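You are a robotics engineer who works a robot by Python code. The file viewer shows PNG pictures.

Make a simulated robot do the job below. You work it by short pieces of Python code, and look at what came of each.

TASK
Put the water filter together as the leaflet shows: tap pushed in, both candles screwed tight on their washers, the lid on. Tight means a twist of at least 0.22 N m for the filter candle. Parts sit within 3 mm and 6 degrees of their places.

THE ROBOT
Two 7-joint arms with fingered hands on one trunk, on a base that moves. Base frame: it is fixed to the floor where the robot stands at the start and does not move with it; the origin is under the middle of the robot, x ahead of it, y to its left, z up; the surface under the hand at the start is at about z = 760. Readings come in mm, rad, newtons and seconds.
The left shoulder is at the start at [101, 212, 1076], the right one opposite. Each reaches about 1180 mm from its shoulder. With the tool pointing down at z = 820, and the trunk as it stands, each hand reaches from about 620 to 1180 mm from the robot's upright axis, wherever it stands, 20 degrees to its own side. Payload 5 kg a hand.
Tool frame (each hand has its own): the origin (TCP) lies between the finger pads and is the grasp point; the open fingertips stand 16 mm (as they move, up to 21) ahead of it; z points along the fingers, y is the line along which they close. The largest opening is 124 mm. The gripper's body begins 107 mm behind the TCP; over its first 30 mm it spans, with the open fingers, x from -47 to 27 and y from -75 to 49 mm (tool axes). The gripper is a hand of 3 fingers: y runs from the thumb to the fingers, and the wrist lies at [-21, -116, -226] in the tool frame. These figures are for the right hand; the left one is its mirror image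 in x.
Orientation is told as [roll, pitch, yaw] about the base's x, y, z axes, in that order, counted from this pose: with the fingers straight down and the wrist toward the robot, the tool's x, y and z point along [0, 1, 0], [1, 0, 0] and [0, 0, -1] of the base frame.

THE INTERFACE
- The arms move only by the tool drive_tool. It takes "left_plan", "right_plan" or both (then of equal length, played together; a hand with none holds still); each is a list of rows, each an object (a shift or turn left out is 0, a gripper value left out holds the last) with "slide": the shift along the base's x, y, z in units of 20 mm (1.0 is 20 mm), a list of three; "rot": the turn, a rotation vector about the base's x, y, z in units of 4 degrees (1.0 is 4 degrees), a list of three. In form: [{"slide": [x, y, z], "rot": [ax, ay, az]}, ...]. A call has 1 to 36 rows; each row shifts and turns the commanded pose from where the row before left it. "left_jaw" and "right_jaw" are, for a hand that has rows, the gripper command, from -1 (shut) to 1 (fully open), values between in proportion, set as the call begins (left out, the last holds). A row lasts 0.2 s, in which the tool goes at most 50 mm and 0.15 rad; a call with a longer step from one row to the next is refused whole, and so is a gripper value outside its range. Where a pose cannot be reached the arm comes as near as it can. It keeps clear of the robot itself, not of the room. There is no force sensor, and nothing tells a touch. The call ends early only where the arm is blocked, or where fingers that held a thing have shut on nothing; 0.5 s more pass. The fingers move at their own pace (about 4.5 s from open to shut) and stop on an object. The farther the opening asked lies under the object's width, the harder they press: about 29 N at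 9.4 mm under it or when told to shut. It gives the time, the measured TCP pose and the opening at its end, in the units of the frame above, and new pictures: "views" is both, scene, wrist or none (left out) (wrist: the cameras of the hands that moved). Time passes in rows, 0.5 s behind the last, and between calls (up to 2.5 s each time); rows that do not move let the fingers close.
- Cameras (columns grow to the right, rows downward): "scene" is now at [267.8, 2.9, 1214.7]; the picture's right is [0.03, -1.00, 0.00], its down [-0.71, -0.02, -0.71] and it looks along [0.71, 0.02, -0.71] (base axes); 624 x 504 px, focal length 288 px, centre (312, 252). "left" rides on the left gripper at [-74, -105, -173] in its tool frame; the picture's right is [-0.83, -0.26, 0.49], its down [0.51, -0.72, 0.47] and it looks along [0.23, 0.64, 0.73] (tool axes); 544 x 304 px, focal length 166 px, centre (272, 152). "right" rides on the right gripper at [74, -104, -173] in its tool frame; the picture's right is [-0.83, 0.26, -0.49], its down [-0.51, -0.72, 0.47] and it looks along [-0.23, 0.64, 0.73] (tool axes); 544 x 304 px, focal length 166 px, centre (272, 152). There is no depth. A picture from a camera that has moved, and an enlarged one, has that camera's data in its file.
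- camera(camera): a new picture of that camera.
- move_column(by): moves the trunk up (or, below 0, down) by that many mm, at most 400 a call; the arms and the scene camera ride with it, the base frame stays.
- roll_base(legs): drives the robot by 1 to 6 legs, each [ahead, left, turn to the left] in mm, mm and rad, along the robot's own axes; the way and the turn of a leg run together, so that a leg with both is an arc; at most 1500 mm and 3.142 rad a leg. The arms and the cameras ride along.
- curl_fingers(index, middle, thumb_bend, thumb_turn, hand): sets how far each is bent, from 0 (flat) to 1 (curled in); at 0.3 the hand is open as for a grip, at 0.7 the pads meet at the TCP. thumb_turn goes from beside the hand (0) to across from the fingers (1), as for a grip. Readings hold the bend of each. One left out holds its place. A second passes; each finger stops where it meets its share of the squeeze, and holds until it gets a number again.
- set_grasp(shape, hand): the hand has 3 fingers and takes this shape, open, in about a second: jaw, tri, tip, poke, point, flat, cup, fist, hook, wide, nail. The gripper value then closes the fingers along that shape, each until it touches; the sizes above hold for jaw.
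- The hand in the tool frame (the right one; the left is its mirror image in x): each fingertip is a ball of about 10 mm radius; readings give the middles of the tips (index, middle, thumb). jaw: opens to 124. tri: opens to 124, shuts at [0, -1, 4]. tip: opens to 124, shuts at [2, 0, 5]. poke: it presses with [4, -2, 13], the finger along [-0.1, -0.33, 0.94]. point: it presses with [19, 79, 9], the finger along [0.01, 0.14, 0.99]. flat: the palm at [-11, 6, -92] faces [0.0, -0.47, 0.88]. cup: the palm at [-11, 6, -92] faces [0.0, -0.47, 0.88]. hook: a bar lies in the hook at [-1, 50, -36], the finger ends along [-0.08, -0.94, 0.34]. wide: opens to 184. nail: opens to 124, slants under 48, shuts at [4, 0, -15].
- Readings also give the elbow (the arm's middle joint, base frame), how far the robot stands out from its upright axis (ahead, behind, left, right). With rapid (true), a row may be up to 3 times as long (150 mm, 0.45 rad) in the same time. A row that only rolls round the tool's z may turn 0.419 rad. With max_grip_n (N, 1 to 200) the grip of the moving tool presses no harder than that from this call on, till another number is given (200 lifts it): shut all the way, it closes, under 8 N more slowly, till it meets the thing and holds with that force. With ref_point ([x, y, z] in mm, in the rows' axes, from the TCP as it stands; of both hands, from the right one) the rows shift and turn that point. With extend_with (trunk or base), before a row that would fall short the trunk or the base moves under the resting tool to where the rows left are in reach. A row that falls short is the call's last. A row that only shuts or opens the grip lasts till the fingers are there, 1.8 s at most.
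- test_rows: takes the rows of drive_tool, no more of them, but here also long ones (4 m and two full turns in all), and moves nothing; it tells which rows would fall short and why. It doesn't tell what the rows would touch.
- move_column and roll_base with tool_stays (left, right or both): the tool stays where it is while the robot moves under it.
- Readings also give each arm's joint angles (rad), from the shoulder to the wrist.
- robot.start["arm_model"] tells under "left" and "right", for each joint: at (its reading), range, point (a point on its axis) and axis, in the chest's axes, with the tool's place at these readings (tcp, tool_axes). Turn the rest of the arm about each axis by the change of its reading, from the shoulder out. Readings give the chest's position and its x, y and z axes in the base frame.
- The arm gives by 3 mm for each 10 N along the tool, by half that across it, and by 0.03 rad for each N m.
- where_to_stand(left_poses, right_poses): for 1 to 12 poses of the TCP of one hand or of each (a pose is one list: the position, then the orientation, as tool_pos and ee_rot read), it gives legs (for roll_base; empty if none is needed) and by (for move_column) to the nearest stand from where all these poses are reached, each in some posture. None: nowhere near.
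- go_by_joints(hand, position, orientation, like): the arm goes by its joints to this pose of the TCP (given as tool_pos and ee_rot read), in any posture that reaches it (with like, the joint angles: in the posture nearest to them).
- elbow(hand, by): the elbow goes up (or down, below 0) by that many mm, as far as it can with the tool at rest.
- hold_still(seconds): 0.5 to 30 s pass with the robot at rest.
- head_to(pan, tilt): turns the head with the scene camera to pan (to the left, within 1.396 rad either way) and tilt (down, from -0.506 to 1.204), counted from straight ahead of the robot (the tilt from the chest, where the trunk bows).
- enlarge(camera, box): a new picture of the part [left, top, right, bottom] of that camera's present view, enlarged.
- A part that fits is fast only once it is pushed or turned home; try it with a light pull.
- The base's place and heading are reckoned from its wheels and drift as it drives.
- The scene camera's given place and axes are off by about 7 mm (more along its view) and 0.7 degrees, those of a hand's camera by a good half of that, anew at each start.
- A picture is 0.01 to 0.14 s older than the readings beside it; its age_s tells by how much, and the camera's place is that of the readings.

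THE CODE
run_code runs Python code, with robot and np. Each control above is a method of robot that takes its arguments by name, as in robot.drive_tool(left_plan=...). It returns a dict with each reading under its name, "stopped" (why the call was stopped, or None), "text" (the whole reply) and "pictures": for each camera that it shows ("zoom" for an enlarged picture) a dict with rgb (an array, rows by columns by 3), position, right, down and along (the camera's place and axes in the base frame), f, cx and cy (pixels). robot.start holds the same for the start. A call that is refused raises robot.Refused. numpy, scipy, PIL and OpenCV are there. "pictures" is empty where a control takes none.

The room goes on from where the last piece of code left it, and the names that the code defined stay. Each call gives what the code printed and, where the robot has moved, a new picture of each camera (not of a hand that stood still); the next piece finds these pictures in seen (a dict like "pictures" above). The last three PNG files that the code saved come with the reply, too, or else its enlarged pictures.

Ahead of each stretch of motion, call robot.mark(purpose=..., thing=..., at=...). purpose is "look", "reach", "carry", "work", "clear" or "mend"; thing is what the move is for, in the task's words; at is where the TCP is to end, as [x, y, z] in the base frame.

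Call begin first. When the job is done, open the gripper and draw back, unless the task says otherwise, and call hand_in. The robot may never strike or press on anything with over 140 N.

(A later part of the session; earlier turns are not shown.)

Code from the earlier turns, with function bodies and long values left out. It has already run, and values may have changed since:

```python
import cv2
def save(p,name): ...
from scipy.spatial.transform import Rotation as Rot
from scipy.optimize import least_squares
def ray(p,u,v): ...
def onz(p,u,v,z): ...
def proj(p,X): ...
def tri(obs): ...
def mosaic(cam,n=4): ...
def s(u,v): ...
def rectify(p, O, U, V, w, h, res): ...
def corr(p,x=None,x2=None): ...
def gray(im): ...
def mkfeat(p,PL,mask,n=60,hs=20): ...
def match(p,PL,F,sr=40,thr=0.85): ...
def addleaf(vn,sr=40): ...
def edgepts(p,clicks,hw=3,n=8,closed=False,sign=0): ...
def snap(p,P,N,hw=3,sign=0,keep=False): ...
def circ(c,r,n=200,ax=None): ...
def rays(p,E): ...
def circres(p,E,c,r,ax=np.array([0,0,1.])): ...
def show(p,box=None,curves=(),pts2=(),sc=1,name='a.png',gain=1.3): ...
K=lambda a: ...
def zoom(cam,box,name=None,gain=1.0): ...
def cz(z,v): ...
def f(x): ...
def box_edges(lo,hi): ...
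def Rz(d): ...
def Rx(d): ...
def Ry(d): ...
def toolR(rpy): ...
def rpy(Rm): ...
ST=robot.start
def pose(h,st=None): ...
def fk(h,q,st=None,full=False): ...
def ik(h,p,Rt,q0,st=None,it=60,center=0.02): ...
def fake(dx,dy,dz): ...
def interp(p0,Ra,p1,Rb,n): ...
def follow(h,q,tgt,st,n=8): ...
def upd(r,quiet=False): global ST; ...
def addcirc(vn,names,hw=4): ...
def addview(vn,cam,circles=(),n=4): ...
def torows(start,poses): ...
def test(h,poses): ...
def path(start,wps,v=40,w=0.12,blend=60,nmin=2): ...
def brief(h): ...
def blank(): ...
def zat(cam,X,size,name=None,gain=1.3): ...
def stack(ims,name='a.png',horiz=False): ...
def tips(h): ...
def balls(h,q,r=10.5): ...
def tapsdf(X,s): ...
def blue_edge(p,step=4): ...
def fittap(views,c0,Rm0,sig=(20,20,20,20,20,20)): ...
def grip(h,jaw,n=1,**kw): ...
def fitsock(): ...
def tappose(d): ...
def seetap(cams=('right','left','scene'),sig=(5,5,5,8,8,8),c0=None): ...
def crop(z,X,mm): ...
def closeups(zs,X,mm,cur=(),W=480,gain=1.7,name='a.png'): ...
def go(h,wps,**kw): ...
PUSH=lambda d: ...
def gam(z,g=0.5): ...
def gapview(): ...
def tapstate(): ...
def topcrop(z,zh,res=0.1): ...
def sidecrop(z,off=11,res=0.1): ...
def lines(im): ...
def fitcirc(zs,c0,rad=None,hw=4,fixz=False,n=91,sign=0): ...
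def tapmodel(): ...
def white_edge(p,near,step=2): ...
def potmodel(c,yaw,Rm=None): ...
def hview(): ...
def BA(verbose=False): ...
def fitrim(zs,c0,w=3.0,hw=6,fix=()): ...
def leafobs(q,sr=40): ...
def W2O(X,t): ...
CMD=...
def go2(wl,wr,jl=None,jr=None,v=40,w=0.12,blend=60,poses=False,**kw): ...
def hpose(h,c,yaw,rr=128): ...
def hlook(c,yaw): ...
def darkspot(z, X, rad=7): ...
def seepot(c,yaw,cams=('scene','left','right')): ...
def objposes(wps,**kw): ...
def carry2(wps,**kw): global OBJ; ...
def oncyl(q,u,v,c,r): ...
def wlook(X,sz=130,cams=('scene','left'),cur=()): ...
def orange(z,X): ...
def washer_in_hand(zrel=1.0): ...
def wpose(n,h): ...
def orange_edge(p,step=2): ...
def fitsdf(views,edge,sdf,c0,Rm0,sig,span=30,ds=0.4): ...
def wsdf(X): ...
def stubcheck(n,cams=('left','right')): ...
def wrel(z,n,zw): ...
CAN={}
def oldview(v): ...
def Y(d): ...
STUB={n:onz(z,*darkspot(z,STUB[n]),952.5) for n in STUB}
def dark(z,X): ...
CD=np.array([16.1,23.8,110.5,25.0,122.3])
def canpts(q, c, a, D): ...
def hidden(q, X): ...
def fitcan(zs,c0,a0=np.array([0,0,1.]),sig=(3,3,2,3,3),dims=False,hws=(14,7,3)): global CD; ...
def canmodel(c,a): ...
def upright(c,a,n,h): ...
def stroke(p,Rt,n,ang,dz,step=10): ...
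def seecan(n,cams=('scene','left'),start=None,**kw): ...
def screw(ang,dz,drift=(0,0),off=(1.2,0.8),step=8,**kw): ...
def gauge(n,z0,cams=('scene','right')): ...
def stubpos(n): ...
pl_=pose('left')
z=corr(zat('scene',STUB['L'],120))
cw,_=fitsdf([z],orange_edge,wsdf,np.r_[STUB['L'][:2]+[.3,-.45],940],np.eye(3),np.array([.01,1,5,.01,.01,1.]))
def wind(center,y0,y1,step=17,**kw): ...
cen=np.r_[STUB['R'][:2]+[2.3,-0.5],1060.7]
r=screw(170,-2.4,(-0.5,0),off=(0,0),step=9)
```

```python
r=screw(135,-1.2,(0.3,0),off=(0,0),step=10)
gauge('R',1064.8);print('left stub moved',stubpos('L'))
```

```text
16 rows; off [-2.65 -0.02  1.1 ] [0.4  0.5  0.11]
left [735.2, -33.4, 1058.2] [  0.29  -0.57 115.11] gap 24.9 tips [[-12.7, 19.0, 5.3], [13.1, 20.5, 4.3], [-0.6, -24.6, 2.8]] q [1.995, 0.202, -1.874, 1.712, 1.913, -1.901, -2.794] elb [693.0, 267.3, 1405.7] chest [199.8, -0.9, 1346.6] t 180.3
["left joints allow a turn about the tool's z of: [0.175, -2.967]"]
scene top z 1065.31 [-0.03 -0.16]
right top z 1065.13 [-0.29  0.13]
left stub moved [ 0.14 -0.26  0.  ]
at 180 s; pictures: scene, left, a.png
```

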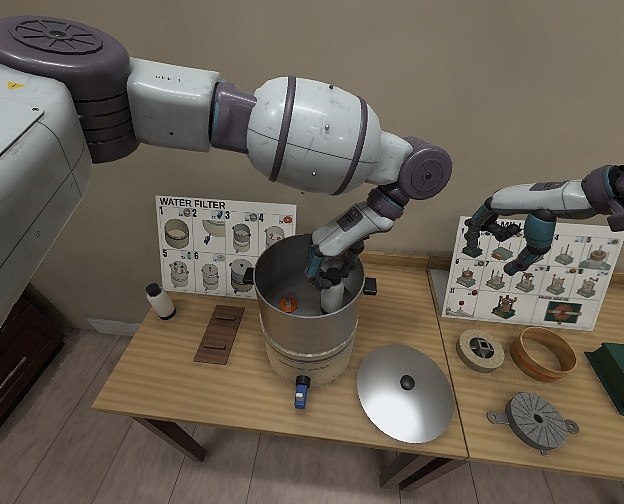

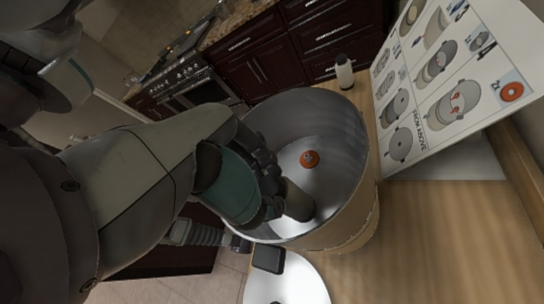

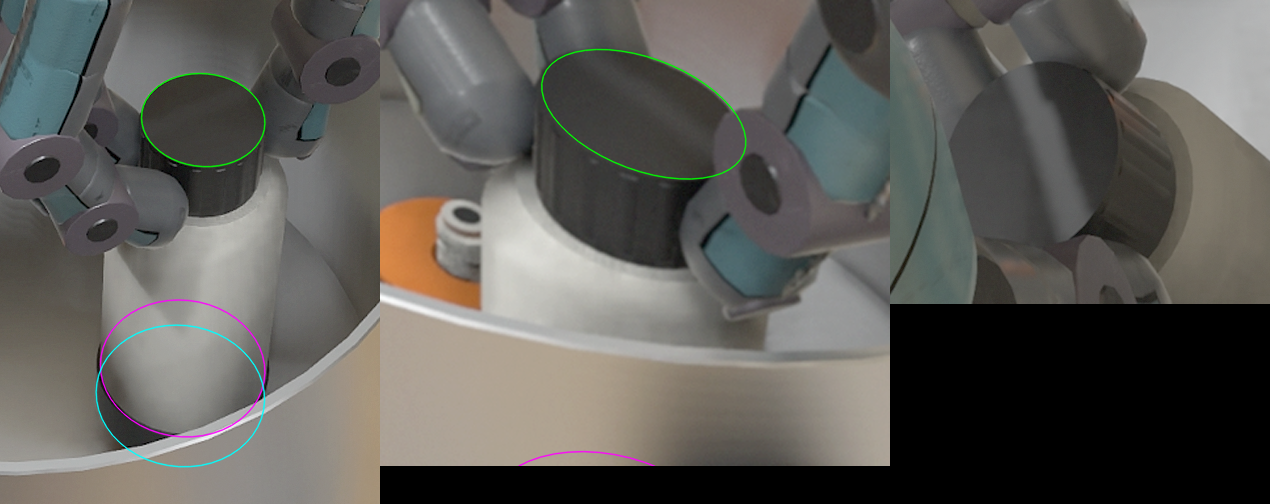

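```python
def regrip(n,ztop,y0,y1,dxy=(2.3,-0.5),N=18):
    cen=np.r_[STUB[n][:2]+dxy,ztop-6.7]
    robot.mark(purpose='reach',thing='filter candle',at=list(cen))
    grip('left',-0.27)
    r=wind(cen,y0,y1)
    assert not r['stopped'] and abs(np.degrees(ST['left_ee_rot'][2])-y1)<2
    grip('left',-1,max_grip_n=N)
    robot.mark(purpose='work',thing='filter candle',at=list(cen-[0,0,2]))
regrip('R',1065.3,-245,60)
r=screw(150,-1.4,(-0.5,0),off=(0,0),step=9)
gauge('R',1064.3);print('left stub moved',stubpos('L'))
```

```text
left [735.3, -35.7, 1056.3] [  0.06   0.   115.22] gap 45.7 tips [[-12.1, 32.1, 4.8], [12.4, 33.5, 5.2], [-0.5, -33.2, 3.0]] q [1.993, 0.204, -1.874, 1.717, 1.906, -1.892, -2.787] elb [692.4, 268.4, 1400.7] chest [199.8, -1.2, 1346.6] t 181.6
["left joints allow a turn about the tool's z of: [0.175, -2.967]"]
21 rows; off [-0.85 -1.02  0.2 ] [-0.04 -0.31  0.22]
left [737.2, -34.4, 1058.8] [-0.29 -0.11 60.22] gap 46.4 tips [[-12.1, 32.1, 4.8], [11.1, 31.3, 5.0], [-0.5, -33.2, 3.0]] q [2.129, 0.225, -1.983, 2.011, 1.461, -1.751, 2.791] elb [678.0, 277.8, 1462.4] chest [198.5, -1.8, 1347.0] t 187.3
["left joints allow a turn about the tool's z of: [2.094, -0.175]"]
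left [737.1, -34.4, 1059.0] [-0.06 -0.4  60.05] gap 25.3 tips [[-12.1, 19.8, 4.8], [12.9, 21.9, 4.4], [-0.1, -25.0, 3.9]] q [2.129, 0.222, -1.984, 2.009, 1.461, -1.754, 2.789] elb [676.2, 279.7, 1464.0] chest [198.3, -1.7, 1347.1] t 189.0
["left joints allow a turn about the tool's z of: [2.094, -0.175]"]
19 rows; off [ 0.05 -1.32  1.3 ] [-0.74 -0.46  0.11]
left [737.6, -34.7, 1058.5] [  0.46  -0.74 -89.9 ] gap 24.5 tips [[-13.0, 19.8, 5.0], [12.9, 20.6, 5.4], [-1.2, -24.3, 2.5]] q [2.093, 0.665, -2.012, 2.012, 1.915, -0.609, -0.45] elb [610.5, 477.0, 1427.6] chest [200.0, -0.2, 1345.7] t 193.2
["left joints allow a turn about the tool's z of: [2.967, -0.175]"]
scene top z 1064.32 [-0.01 -0.23]
right top z 1063.71 [ 0.02 -0.01]
left stub moved [-0.34 -0.36  0.  ]
at 193 s; pictures: scene, left, a.png
```

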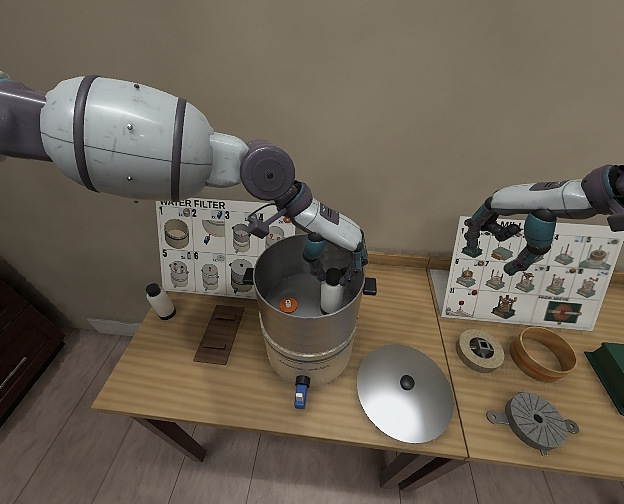

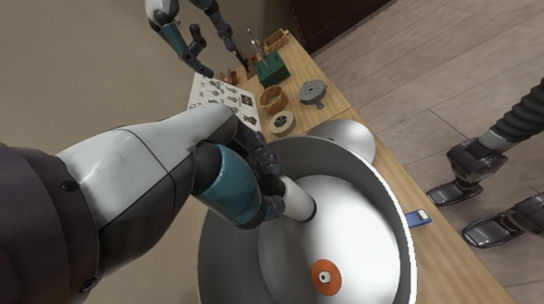

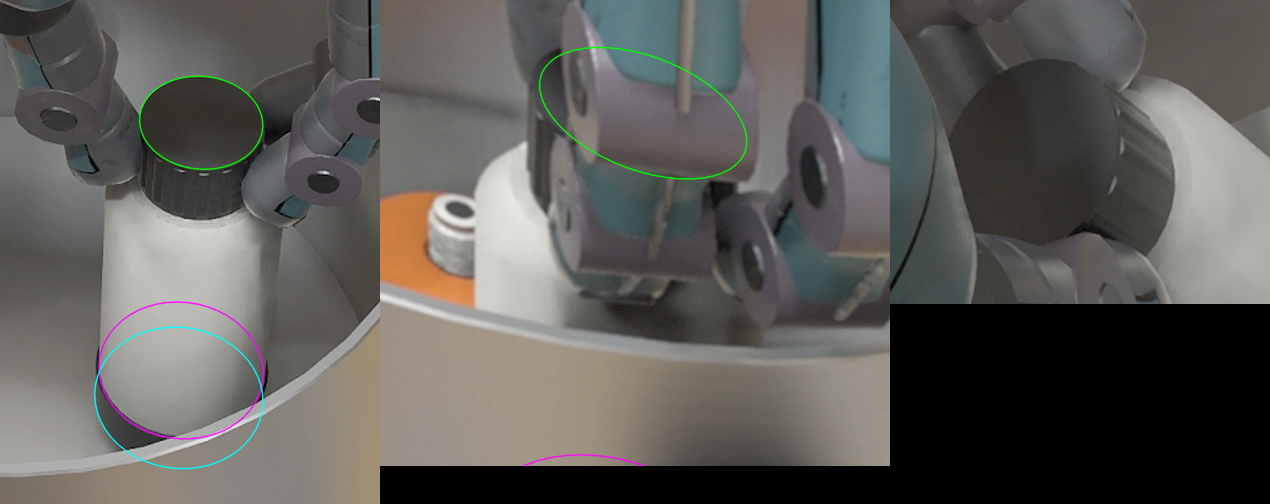

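```python
def load():
    p1,Rm=pose('left');lag=np.degrees(Rot.from_matrix(Rm@CMD['left'][1].T).as_rotvec())[2];t=np.array(ST['left_fingertips'])
    return round(float(lag),2),round(float((t[0,0]+t[1,0])/2-t[2,0]),1)
import io,contextlib
def quiet(f,*a,**k_):
    with contextlib.redirect_stdout(io.StringIO()): return f(*a,**k_)
yaw=-90
for ang in (65,45,45):
    r=quiet(screw,ang,-ang/360*2.5,off=(0,0),step=10);yaw-=ang
    g=quiet(gauge,'R',1063.7);sp=stubpos('L');print(yaw,r['stopped'],'load',load(),ST['left_fingertips'],'top',g,'stub',sp)
    if r['stopped'] or load()[0]>0.65 or load()[1]>3.5 or abs(sp[0])>1.5: break
```

```text
-155 None load (0.07, -0.0) [[-13.0, 19.4, 4.9], [12.9, 20.6, 5.4], [0.0, -23.5, 3.2]] top [np.float64(1063.883113046898), np.float64(1062.8966215880855)] stub [-0.33 -0.45  0.  ]
-200 None load (0.31, -0.7) [[-12.4, 18.4, 3.9], [12.9, 20.6, 5.4], [0.9, -25.0, 3.1]] top [np.float64(1065.144455299958), np.float64(1062.5890620173634)] stub [-0.38 -0.46  0.  ]
-245 None load (0.17, 0.1) [[-12.4, 18.4, 3.9], [12.9, 20.6, 5.4], [0.1, -25.5, 2.8]] top [np.float64(1063.5751375623065), np.float64(1062.42055238744)] stub [-0.27 -0.42  0.  ]
at 199 s; pictures: scene, left, a.png
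```

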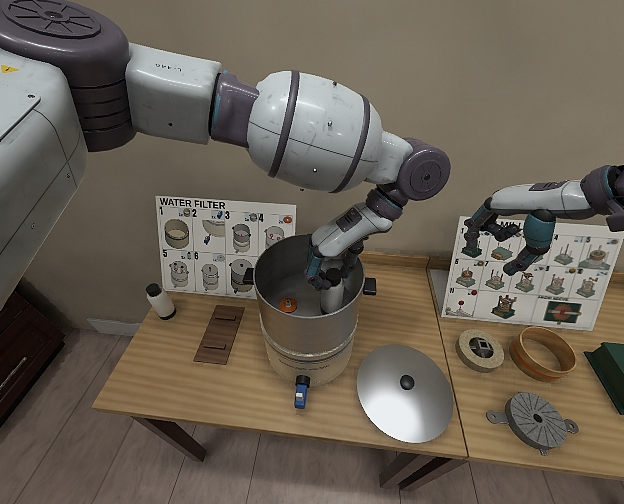

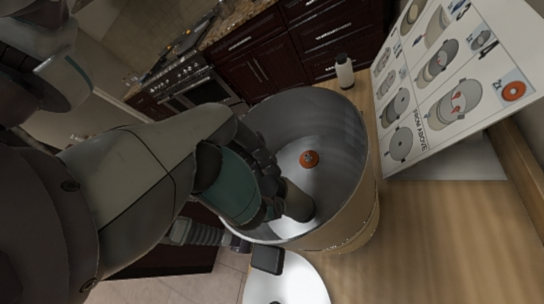

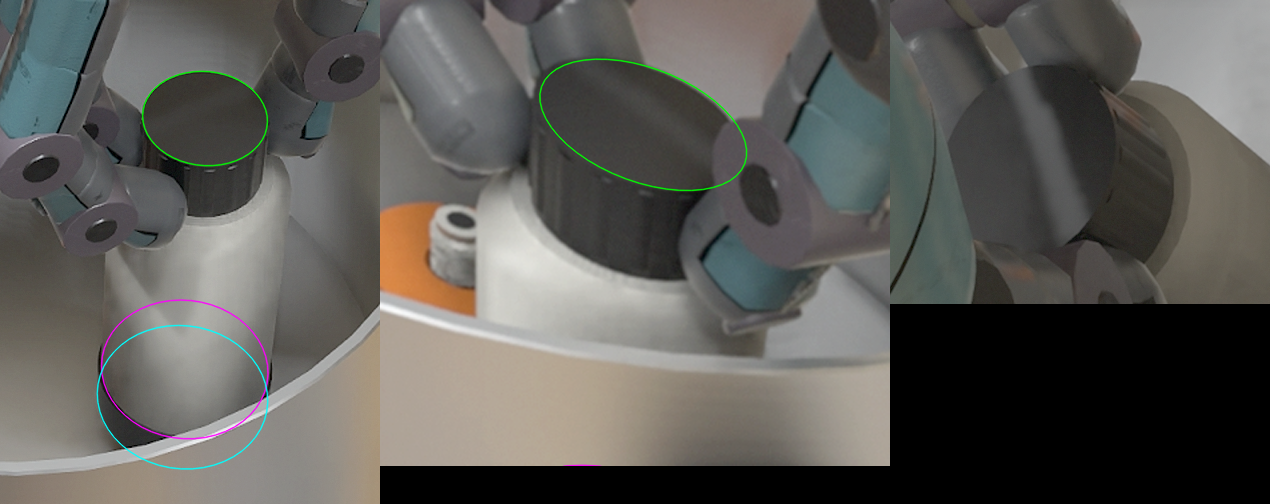

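```python
quiet(regrip,'R',1063.0,-245,60)
yaw=60;print('start',load(),ST['left_fingertips'])
for ang in (60,40,40,40,40):
    r=quiet(screw,ang,-ang/360*2.5,off=(0,0),step=10);yaw-=ang
    g=quiet(gauge,'R',1062.7);sp=stubpos('L');print(yaw,r['stopped'],'load',load(),ST['left_fingertips'],'top',np.array(g),'stub',sp)
    if r['stopped'] or load()[0]>0.6 or load()[1]>3 or abs(sp[0])>1.5: break
```

```text
start (-0.24, 0.3) [[-12.2, 16.0, 5.3], [13.3, 21.0, 4.4], [0.3, -26.4, 4.0]]
0 None load (-0.17, 1.6) [[-11.3, 17.3, 5.8], [13.3, 21.0, 4.4], [-0.6, -25.0, 3.9]] top [1063.59 1061.46] stub [-0.88 -1.58  0.  ]
-40 None load (0.41, 0.7) [[-11.3, 17.3, 5.8], [13.3, 21.0, 4.4], [0.3, -24.1, 4.7]] top [1064.48 1061.72] stub [-0.85 -1.02  0.  ]
-80 None load (0.13, 0.1) [[-11.3, 17.3, 5.8], [12.1, 20.8, 5.0], [0.3, -24.7, 3.9]] top [1062.98 1062.77] stub [3.46 0.99 0.  ]
at 213 s; pictures: scene, left, a.png
```

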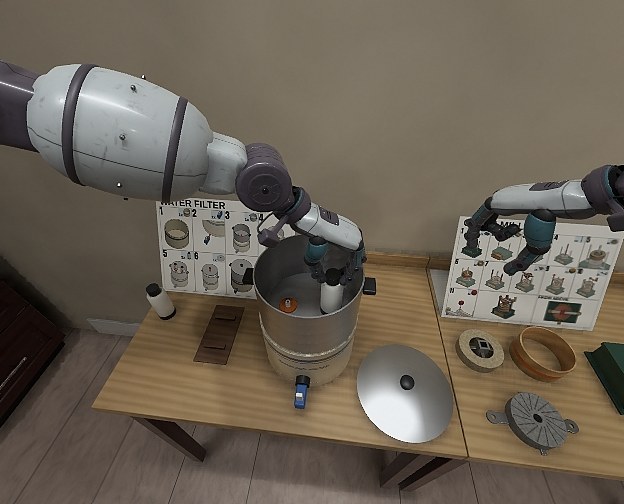

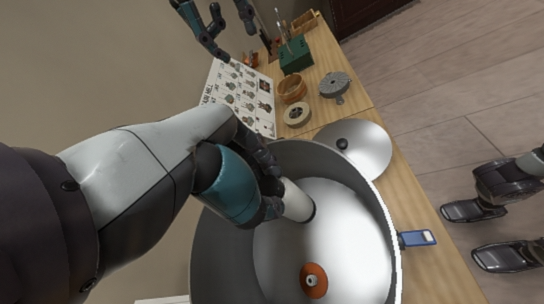

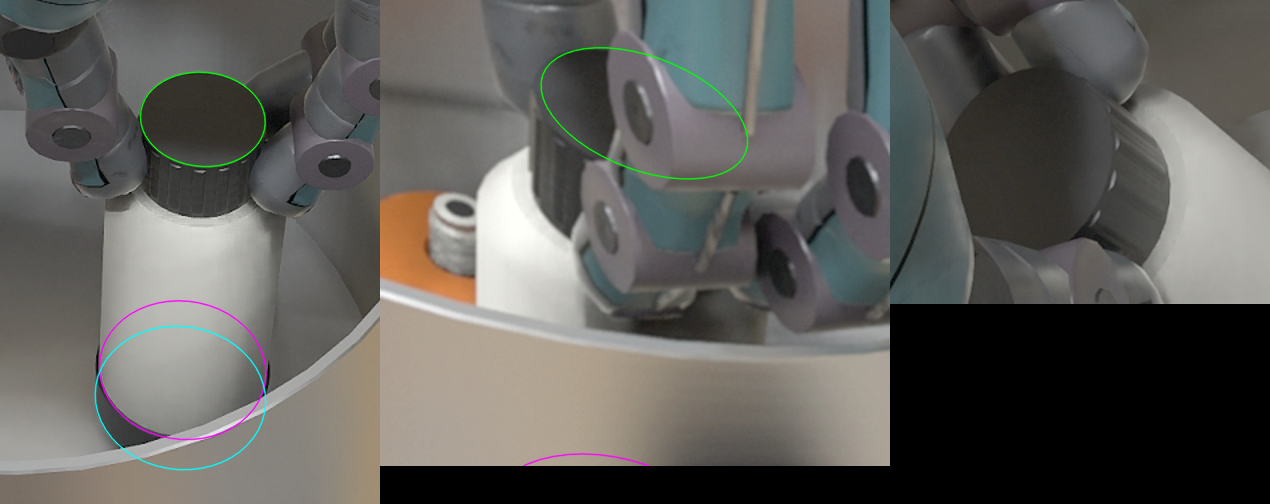

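```python
def stubpos(n):
    z=corr(zat('scene',STUB[n],120));return onz(z,*darkspot(z,STUB[n],3.5),952.5)-STUB[n]
print(stubpos('L'))
z=corr(zat('scene',STUB['L'],120));z2=corr(zat('left',np.r_[STUB['R'][:2],950],130))
closeups([gam(z,.7)],STUB['L'],70,[circ(STUB['L'],4.8)],W=400,gain=1.1,name='b.png');closeups([gam(z2,.6)],STUB['R'],90,[],W=500,gain=1.1)
```

```text
[-0.34  0.11  0.  ]
at 213 s; pictures: b.png, a.png
```

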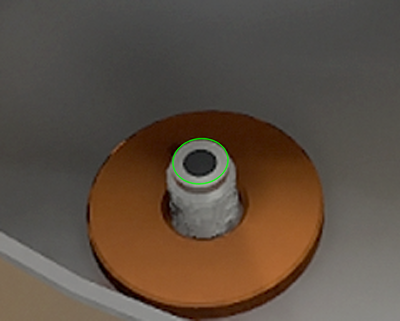

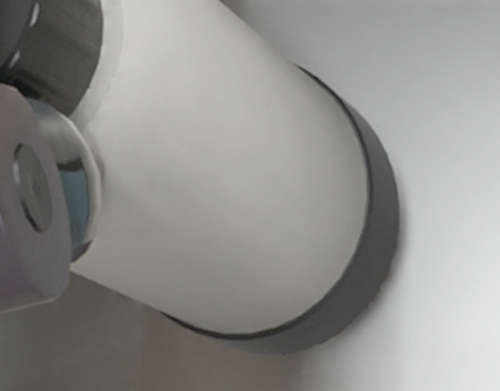

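```python
for ang in (35,35,30,30,30):
    r=quiet(screw,ang,-ang/360*2.5,off=(0,0),step=10);yaw-=ang
    g=quiet(gauge,'R',1062.3);sp=stubpos('L');print(yaw,r['stopped'],'load',load(),ST['left_fingertips'],'top',np.array(g),'stub',sp)
    if r['stopped'] or load()[0]>0.6 or load()[1]>3 or abs(sp[0])>1.5: break
```

```text
-115 None load (0.18, 0.1) [[-11.3, 17.3, 5.8], [12.1, 20.8, 5.0], [0.3, -24.7, 3.9]] top [1062.84 1062.59] stub [-0.18  0.76  0.  ]
-150 None load (0.75, 4.5) [[-12.6, 18.7, 4.9], [14.2, 19.2, 3.5], [-3.7, -24.7, 4.4]] top [1063.54 1062.34] stub [1.12 0.88 0.  ]
at 216 s; pictures: scene, left, a.png
```

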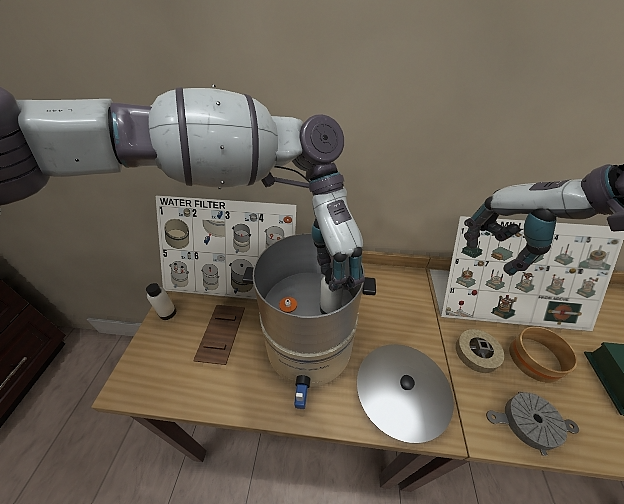

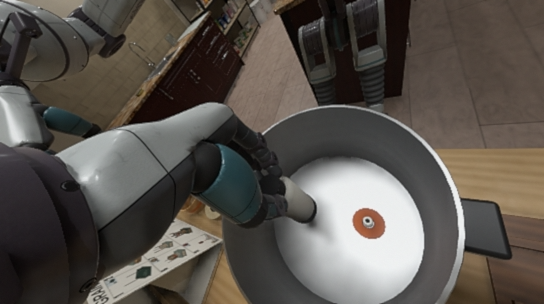

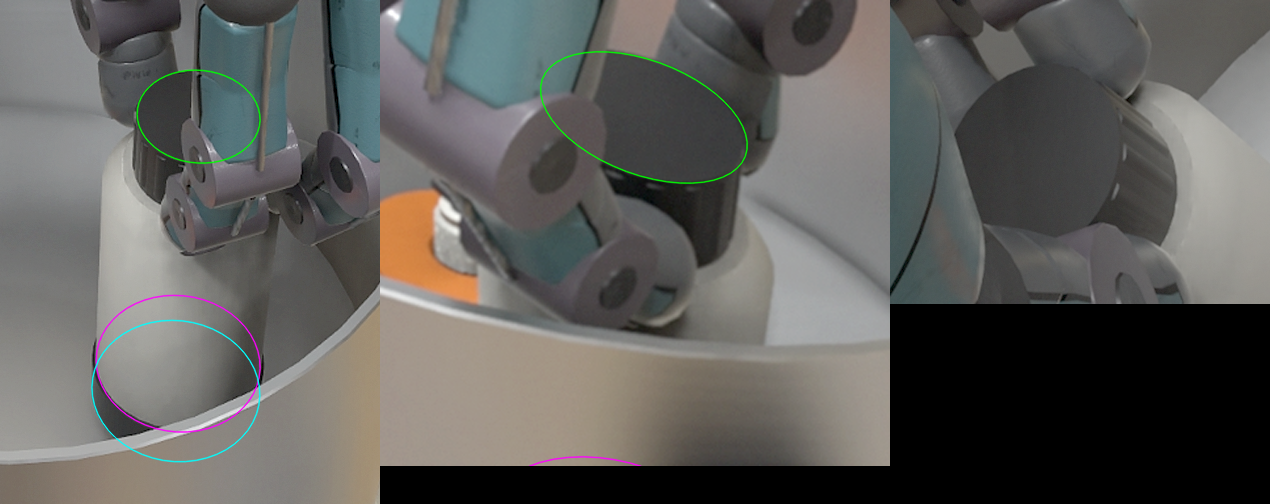

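```python
r=screw(12,0,off=(0,0),step=5);yaw-=12
g=quiet(gauge,'R',1062.3);print(yaw,'load',load(),'top',np.array(g),'stub',stubpos('L'))
```

```text
5 rows; off [-1.75 -1.12  1.26] [-0.38  0.24  0.94]
left [736.3, -34.5, 1056.1] [   0.29   -0.34 -161.06] gap 21.1 tips [[-13.4, 18.9, 4.8], [13.1, 18.9, 3.3], [-3.7, -24.7, 4.4]] q [1.897, 0.442, -1.773, 1.656, 2.267, -1.438, -1.705] elb [665.5, 376.9, 1360.1] chest [197.8, -2.8, 1345.3] t 217.5
["left joints allow a turn about the tool's z of: [1.745, -1.396]"]
-162 load (0.94, 3.5) top [1063.72 1062.89] stub [2.2  0.96 0.  ]
at 218 s; pictures: scene, left, a.png
```

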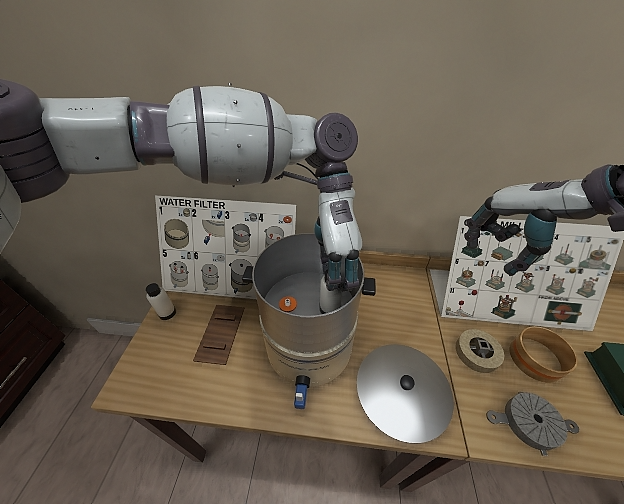

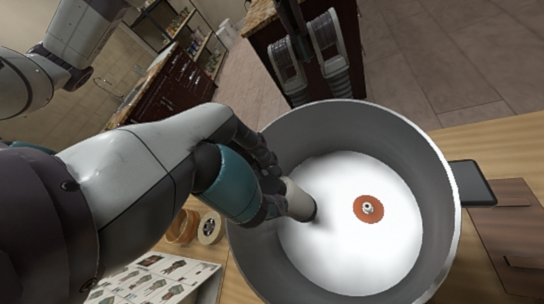

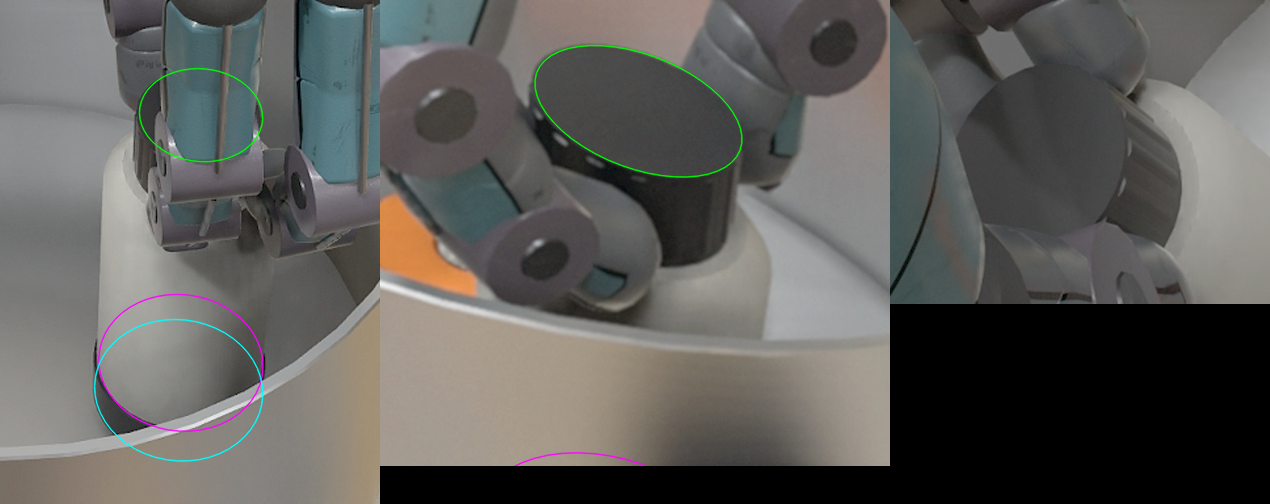

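```python
def relrot(pa,pb,mask=None):
    ga,gb=[cv2.equalizeHist(cv2.cvtColor(p['rgb'],cv2.COLOR_RGB2GRAY)) for p in (pa,pb)]
    c=cv2.goodFeaturesToTrack(ga,200,0.03,10,mask=mask);d,st_,_=cv2.calcOpticalFlowPyrLK(ga,gb,c,None,winSize=(25,25))
    c,d=c[st_[:,0]==1,0],d[st_[:,0]==1,0];A=rays(pa,c);B=rays(pa,d);A/=np.linalg.norm(A,axis=1)[:,None];B/=np.linalg.norm(B,axis=1)[:,None]
    so=least_squares(lambda w:(Rot.from_rotvec(w).apply(B)-A).ravel(),np.zeros(3),loss='cauchy',f_scale=.001)
    return np.degrees(so.x),len(c),np.median(abs(so.fun))
pa=zoom('left',[170,0,400,100]);pl_=pose('left')
robot.mark(purpose='clear',thing='filter candle',at=list(CMD['left'][0]+[0,0,70]))
r=grip('left',-0.2)
pb=zoom('left',[170,0,400,100]);m=np.zeros(pa['rgb'].shape[:2],np.uint8);m[:200]=1
print('camera',relrot(pa,pb,m),'reading',np.degrees(Rot.from_matrix(pose('left')[1]@pl_[1].T).as_rotvec()),load())
gauge('R',1062.3);print(stubpos('L'))
pc2=CAN['c2']+[0,0,-6.5];p0=CMD['left'][0]
wps=[(p0+[0,0,70],Y(yaw)),(np.array([815,400,1120.]),Y(-20)),(pc2+[0,0,60],Y(0)),(pc2,Y(0)),(pc2+[0,0,40],Y(0)),(np.array([790,300,1225.]),Y(20)),(np.r_[STUB['L'][:2],1225],Y(60)),(np.r_[STUB['L'][:2],1063],Y(60))]
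test('left',wps+[(wps[-1][0],Y(60-a)) for a in list(range(20,301,20))+[305]])
```

```text
left [735.9, -33.9, 1053.9] [  -0.17    0.   -161.8 ] gap 49.6 tips [[-12.5, 34.3, 5.2], [11.5, 34.2, 3.9], [-1.0, -36.0, 3.0]] q [1.899, 0.435, -1.778, 1.655, 2.26, -1.445, -1.709] elb [671.0, 375.4, 1360.7] chest [200.3, -1.7, 1345.5] t 219.0
["left joints allow a turn about the tool's z of: [1.745, -1.396]"]
camera (array([ 0.38, -0.26, -0.64]), 145, np.float64(0.0002690670351822022)) reading [ 0.54 -0.18 -0.75] (0.2, 0.5)
scene top z 1064.82 [0.07 0.74]
right top z 1062.44 [-0.22  0.09]
[2.36 0.89 0.  ]
every row is in reach
left fingertips at the last pose, as now bent (base frame): [[742.0, 103.0, 1058.0], [720.0, 93.0, 1058.0], [761.0, 35.0, 1060.0]]
at 219 s; pictures: scene, left, a.png
```

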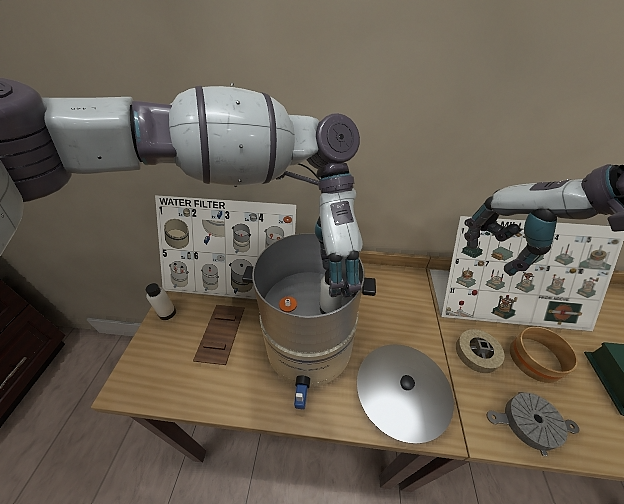

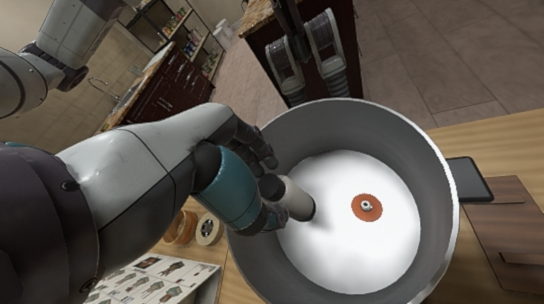

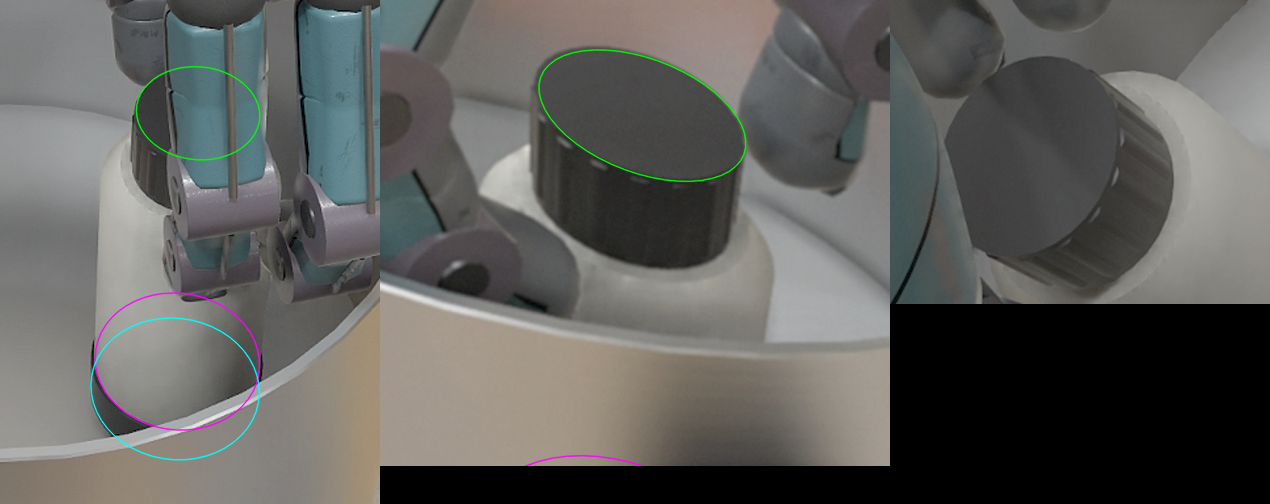

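```python
robot.mark(purpose='reach',thing='filter candle',at=list(pc2))
r=go('left',[(p0+[0,0,70],Y(yaw)),(np.array([815,400,1120.]),Y(-25)),(pc2+[0,0,80],Y(0)),(pc2+[0,0,32],Y(0))],jaw=-0.05,v=38,w=0.14,blend=50)
zs=[corr(zat(k_,CAN['c2'],140)) for k_ in ('scene','left')]
print([fitcirc([z],np.r_[CAN['c2'],16.1],rad=1,hw=8,fixz=True) for z in zs])
closeups([gam(z,.6) for z in zs],CAN['c2'],110,[circ(CAN['c2'],16.1)],W=400,gain=1.1)
def potpose():
    z=corr(zat('scene',[739,17,1050],330));cc=np.array([739.8,17.5,1066,112.8])
    for hw in (10,6): cc,e=fitrim([z],cc,hw=hw,fix=(2,3,4))
    return cc,z
cc,z=potpose();STUB['L']=STUB['L']+stubpos('L')
c1,_=fitcan([gam(corr(zat('scene',STUB['R']+[0,0,55],170)),.65)],np.r_[STUB['R'][:2],1062.5],sig=(4,4,.02,.02,.02));STUB['R']=np.r_[c1[:2],952.5]
print(cc,STUB,(STUB['L']+STUB['R'])/2,np.degrees(np.arctan2(*(STUB['L']-STUB['R'])[1::-1])))
```

```text
27 rows; off [-0.53 -2.46 -2.11] [ 0.06  0.17 -0.17]
left [825.3, 446.5, 907.3] [ 0.06  0.17 -0.17] gap 57.5 tips [[-11.7, 38.9, 5.4], [11.8, 39.0, 5.3], [-0.1, -40.3, 2.7]] q [1.95, 1.328, -2.162, 1.913, 0.81, -0.653, 1.026] elb [368.9, 667.7, 1337.9] chest [200.4, -1.7, 1345.6] t 224.8
["left joints allow a turn about the tool's z of: [0.349, -2.269]"]
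[array([826.38, 448.77, 883.91,  16.1 ]), array([826.49, 450.42, 883.91,  16.1 ])]
[ 743.52   18.06 1066.    112.8     3.  ] {'L': array([746.19,  67.82, 952.5 ]), 'R': array([736.87, -31.75, 952.5 ])} [741.53  18.03 952.5 ] 84.6530481002445
at 225 s; pictures: scene, left, a.png
```

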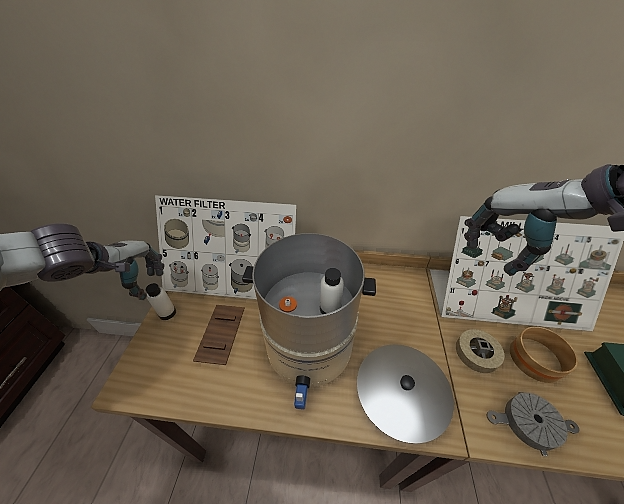

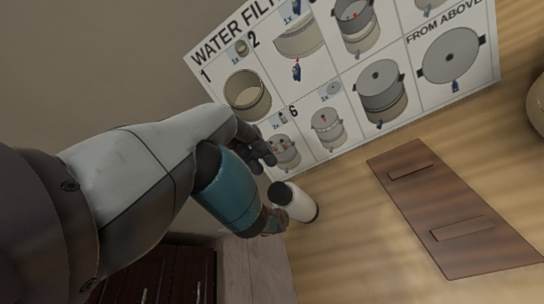

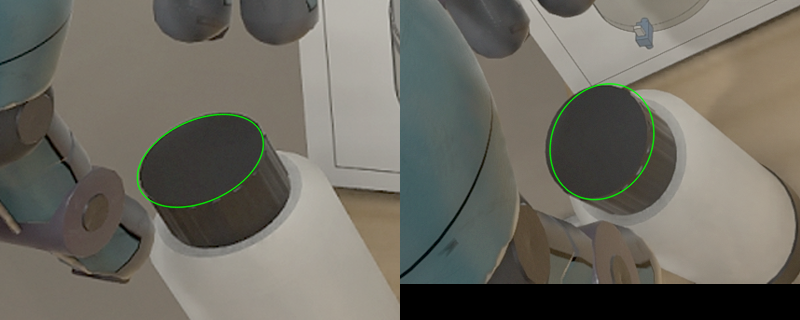

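```python
pc2=np.array([826.8,451.3,878.6])
r=go('left',[(pc2,Y(0))],v=12)
zl_=corr(zat('left',CAN['c2'],130));c=fitcirc([zl_],np.r_[CAN['c2'],16.1],rad=1,hw=10,fixz=True);print(c,dark(zl_,CAN['c2']))
if abs(ST['left_tool_pos'][2]-pc2[2])<3.5 and np.linalg.norm(c[:2]-ST['left_tool_pos'][:2])<3 and dark(zl_,CAN['c2'])<70:
    r=grip('left',-1,n=2,max_grip_n=18)
zs=wlook(CAN['c2']-[0,0,30],190,cur=[circ(CAN['c2'],16.1),circ(CAN['c2']-[0,0,122.5],25.3)])
```

```text
5 rows; off [-0.7  0.3 -1. ] [ 0.17  0.17 -0.17]
left [826.1, 451.6, 877.6] [ 0.17  0.17 -0.17] gap 57.5 tips [[-11.7, 38.9, 5.4], [11.8, 39.0, 5.3], [-0.1, -40.3, 2.7]] q [1.841, 1.309, -2.108, 1.871, 0.752, -0.614, 1.063] elb [375.6, 665.2, 1322.7] chest [199.8, -1.4, 1346.0] t 226.2
["left joints allow a turn about the tool's z of: [0.349, -2.443]"]
[827.11 449.43 883.91  16.1 ] 20.426666666666666
left [826.6, 451.2, 878.1] [ 0.29 -0.06 -0.06] gap 22.7 tips [[-12.6, 20.2, 5.1], [12.1, 21.5, 5.0], [0.0, -25.3, 4.4]] q [1.841, 1.309, -2.107, 1.873, 0.745, -0.614, 1.068] elb [375.6, 665.2, 1322.7] chest [200.0, -1.8, 1346.0] t 228.5
["left joints allow a turn about the tool's z of: [0.349, -2.443]"]
at 228 s; pictures: scene, left, a.png
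```

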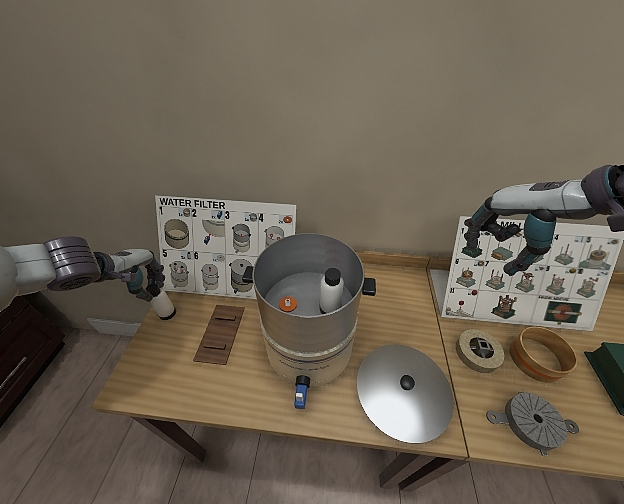

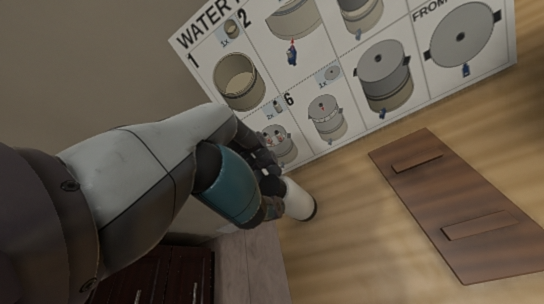

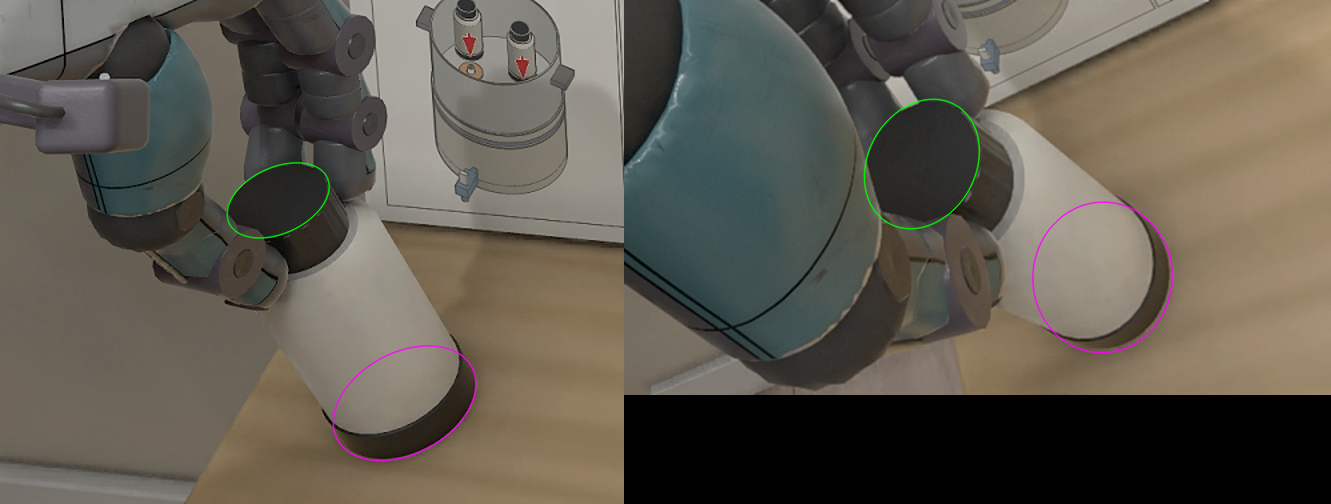

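```python
CH=(np.array([0,0.5,-6.0]),np.array([0,0,-1.]))
pt=np.r_[STUB['L'][:2]+[1.8,0],952.5+16+CD[4]]-Y(60)@CH[0]
robot.mark(purpose='carry',thing='filter candle',at=list(pt-[0,0,22]))
r=go('left',[(pc2+[0,0,45],Y(0)),(np.array([790,300,1225.]),Y(20)),(np.r_[pt[:2]-[0,4],1225],Y(60)),(pt,Y(60))],v=34,w=0.13,blend=50)
out,zs=seecan('L')
```

```text
25 rows; off [-1.94 -1.68 -1.42] [ 0.14  0.12 -0.01]
left [745.8, 65.7, 1084.0] [ 0.17 -0.06 59.99] gap 21.3 tips [[-12.6, 20.2, 5.1], [13.0, 18.0, 4.4], [1.2, -23.6, 3.3]] q [2.265, 0.408, -2.098, 2.131, 1.449, -1.662, 2.691] elb [638.2, 368.0, 1512.8] chest [199.2, -2.0, 1346.5] t 233.9
["left joints allow a turn about the tool's z of: [1.92, -0.873]"]
scene top z 1090.0 tilt [-0.3   1.59] bottom - stub [ 2.39 -5.03 14.63] top - stub [ 1.76 -1.61] in hand [-1.59  1.52 -6.  ]
left top z 1090.0 tilt [0.2  1.33] bottom - stub [-0.2  -5.66 14.61] top - stub [ 0.24 -2.8 ] in hand [-0.87 -0.27 -6.  ]
at 234 s; pictures: scene, left, a.png
```

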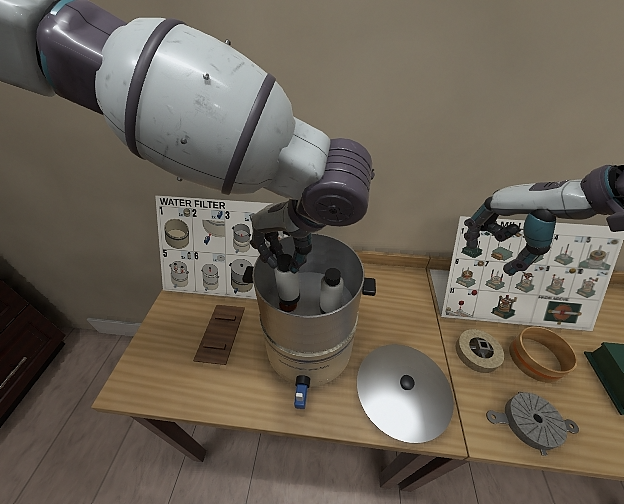

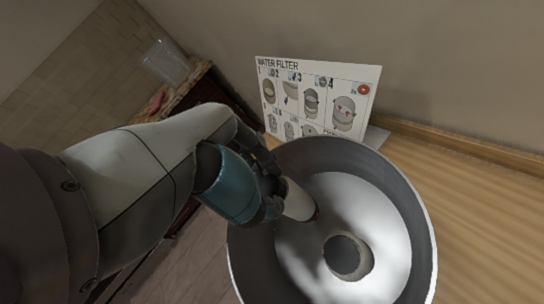

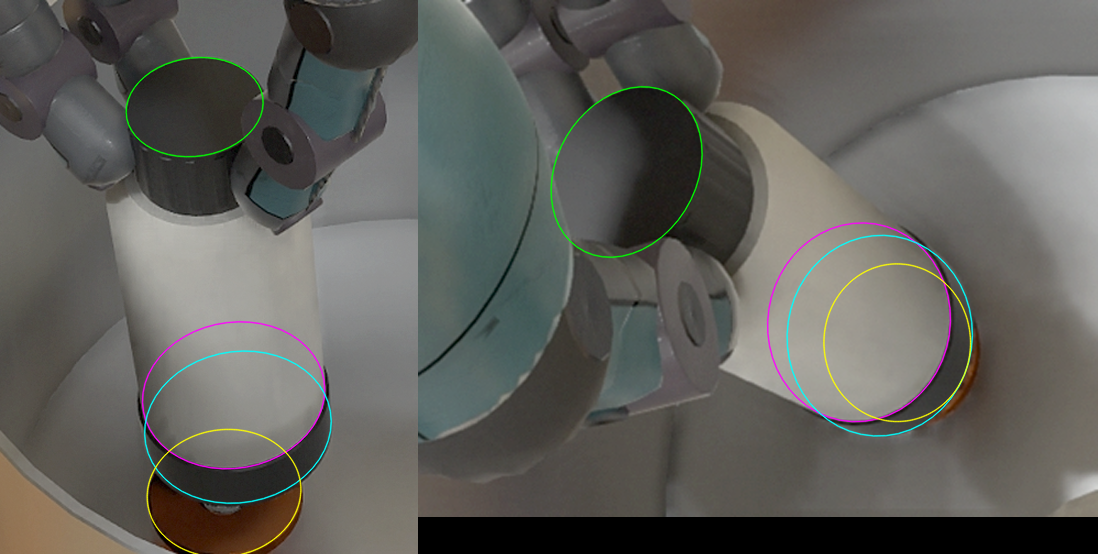

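```python
a=np.array([0,np.radians(1.5),1]);a/=np.linalg.norm(a);c=STUB['L']+[0.8,-4.9,15.7]+a*CD[4]
p0,Rt=pose('left');CH=(np.array([-0.7,0.5,-6.8]),Rt.T@a)
t=upright(c,a,'L',4)
r=go('left',[t,(t[0]-[0,0,5],t[1])],v=5,blend=2)
out,zs=seecan('L')
```

```text
6 rows; off [-2.34 -0.62 -2.4 ] [-0.12 -0.13  0.05]
left [744.6, 68.6, 1066.4] [ 0.57 -1.26 60.05] gap 21.3 tips [[-12.6, 20.2, 5.1], [13.0, 18.0, 4.4], [1.2, -23.6, 3.3]] q [2.251, 0.387, -2.126, 2.129, 1.428, -1.656, 2.712] elb [645.4, 359.1, 1504.7] chest [198.8, -0.9, 1346.0] t 235.6
["left joints allow a turn about the tool's z of: [1.92, -0.349]"]
scene top z 1073.2 tilt [-0.82  0.2 ] bottom - stub [ 1.17 -0.16 -2.21] top - stub [-0.58  0.26] in hand [-1.07  0.21 -6.81]
left top z 1073.2 tilt [ 0.25 -0.05] bottom - stub [-1.26 -0.6  -2.22] top - stub [-0.73 -0.7 ] in hand [-1.42 -0.71 -6.83]
at 236 s; pictures: scene, left, a.png
```

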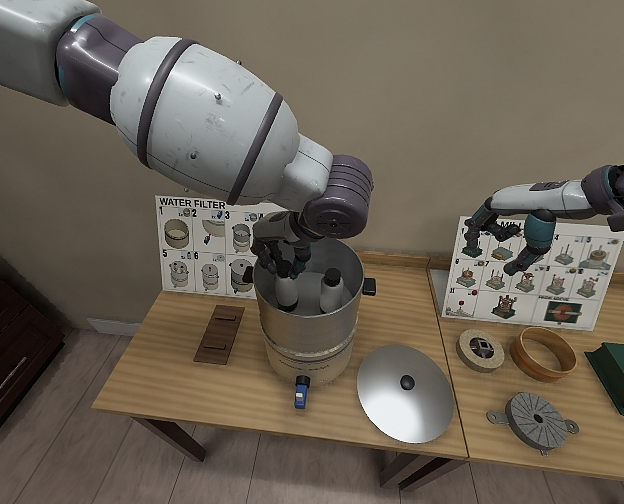

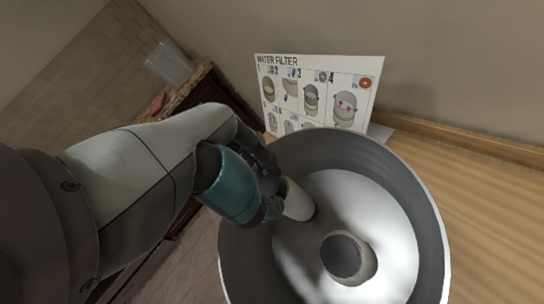

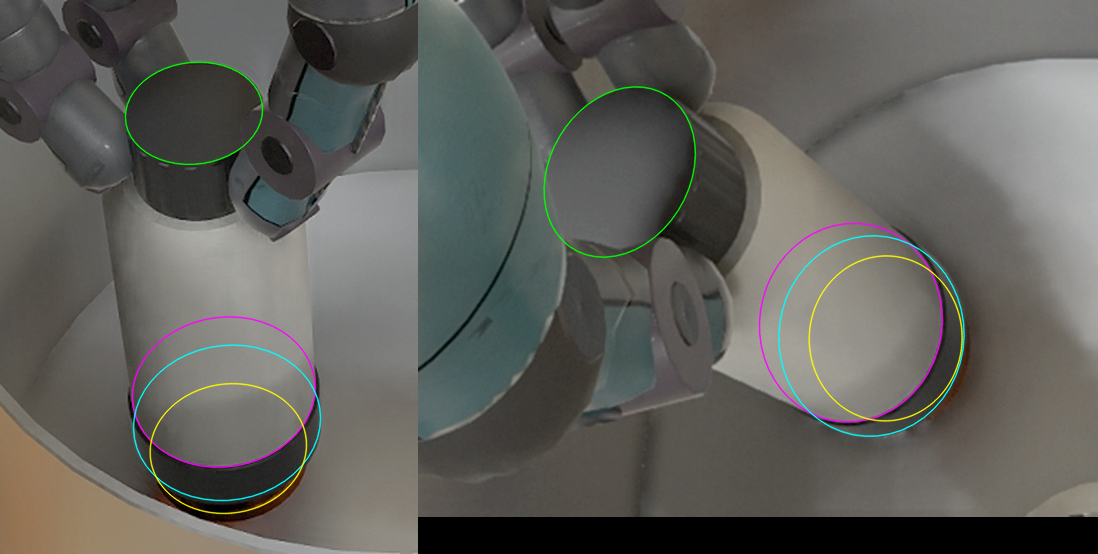

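```python
p0,Rt=CMD['left']
r=go('left',[(p0+[0.5,0,-7.3],Rt)],v=3)
out,zs=seecan('L');gauge('L',1070)
test('left',stroke(*CMD['left'],'L',305,-2))
```

```text
5 rows; off [-2.04 -0.12  0.6 ] [-0.12 -0.13  0.05]
left [745.4, 69.1, 1062.1] [ 0.57 -1.26 60.05] gap 21.4 tips [[-12.9, 19.4, 4.8], [12.3, 18.1, 5.1], [1.2, -23.6, 3.3]] q [2.243, 0.386, -2.131, 2.128, 1.417, -1.653, 2.716] elb [647.4, 358.0, 1500.4] chest [198.5, -1.2, 1346.2] t 236.7
["left joints allow a turn about the tool's z of: [1.92, -0.349]"]
scene top z 1068.9 tilt [-0.9 -0. ] bottom - stub [ 0.95  0.23 -6.51] top - stub [-0.98  0.22] in hand [-0.3  -0.86 -6.83]
left top z 1068.9 tilt [ 0.24 -0.48] bottom - stub [-0.16 -0.63 -6.52] top - stub [ 0.37 -1.66] in hand [-2.41 -1.82 -6.87]
scene top z 1068.42 [-0.01  0.16]
right top z 1067.47 [-0.44  0.17]
every row is in reach
left fingertips at the last pose, as now bent (base frame): [[750.0, 92.0, 1052.0], [728.0, 80.0, 1052.0], [756.0, 47.0, 1053.0]]
at 237 s; pictures: scene, left, a.png
```

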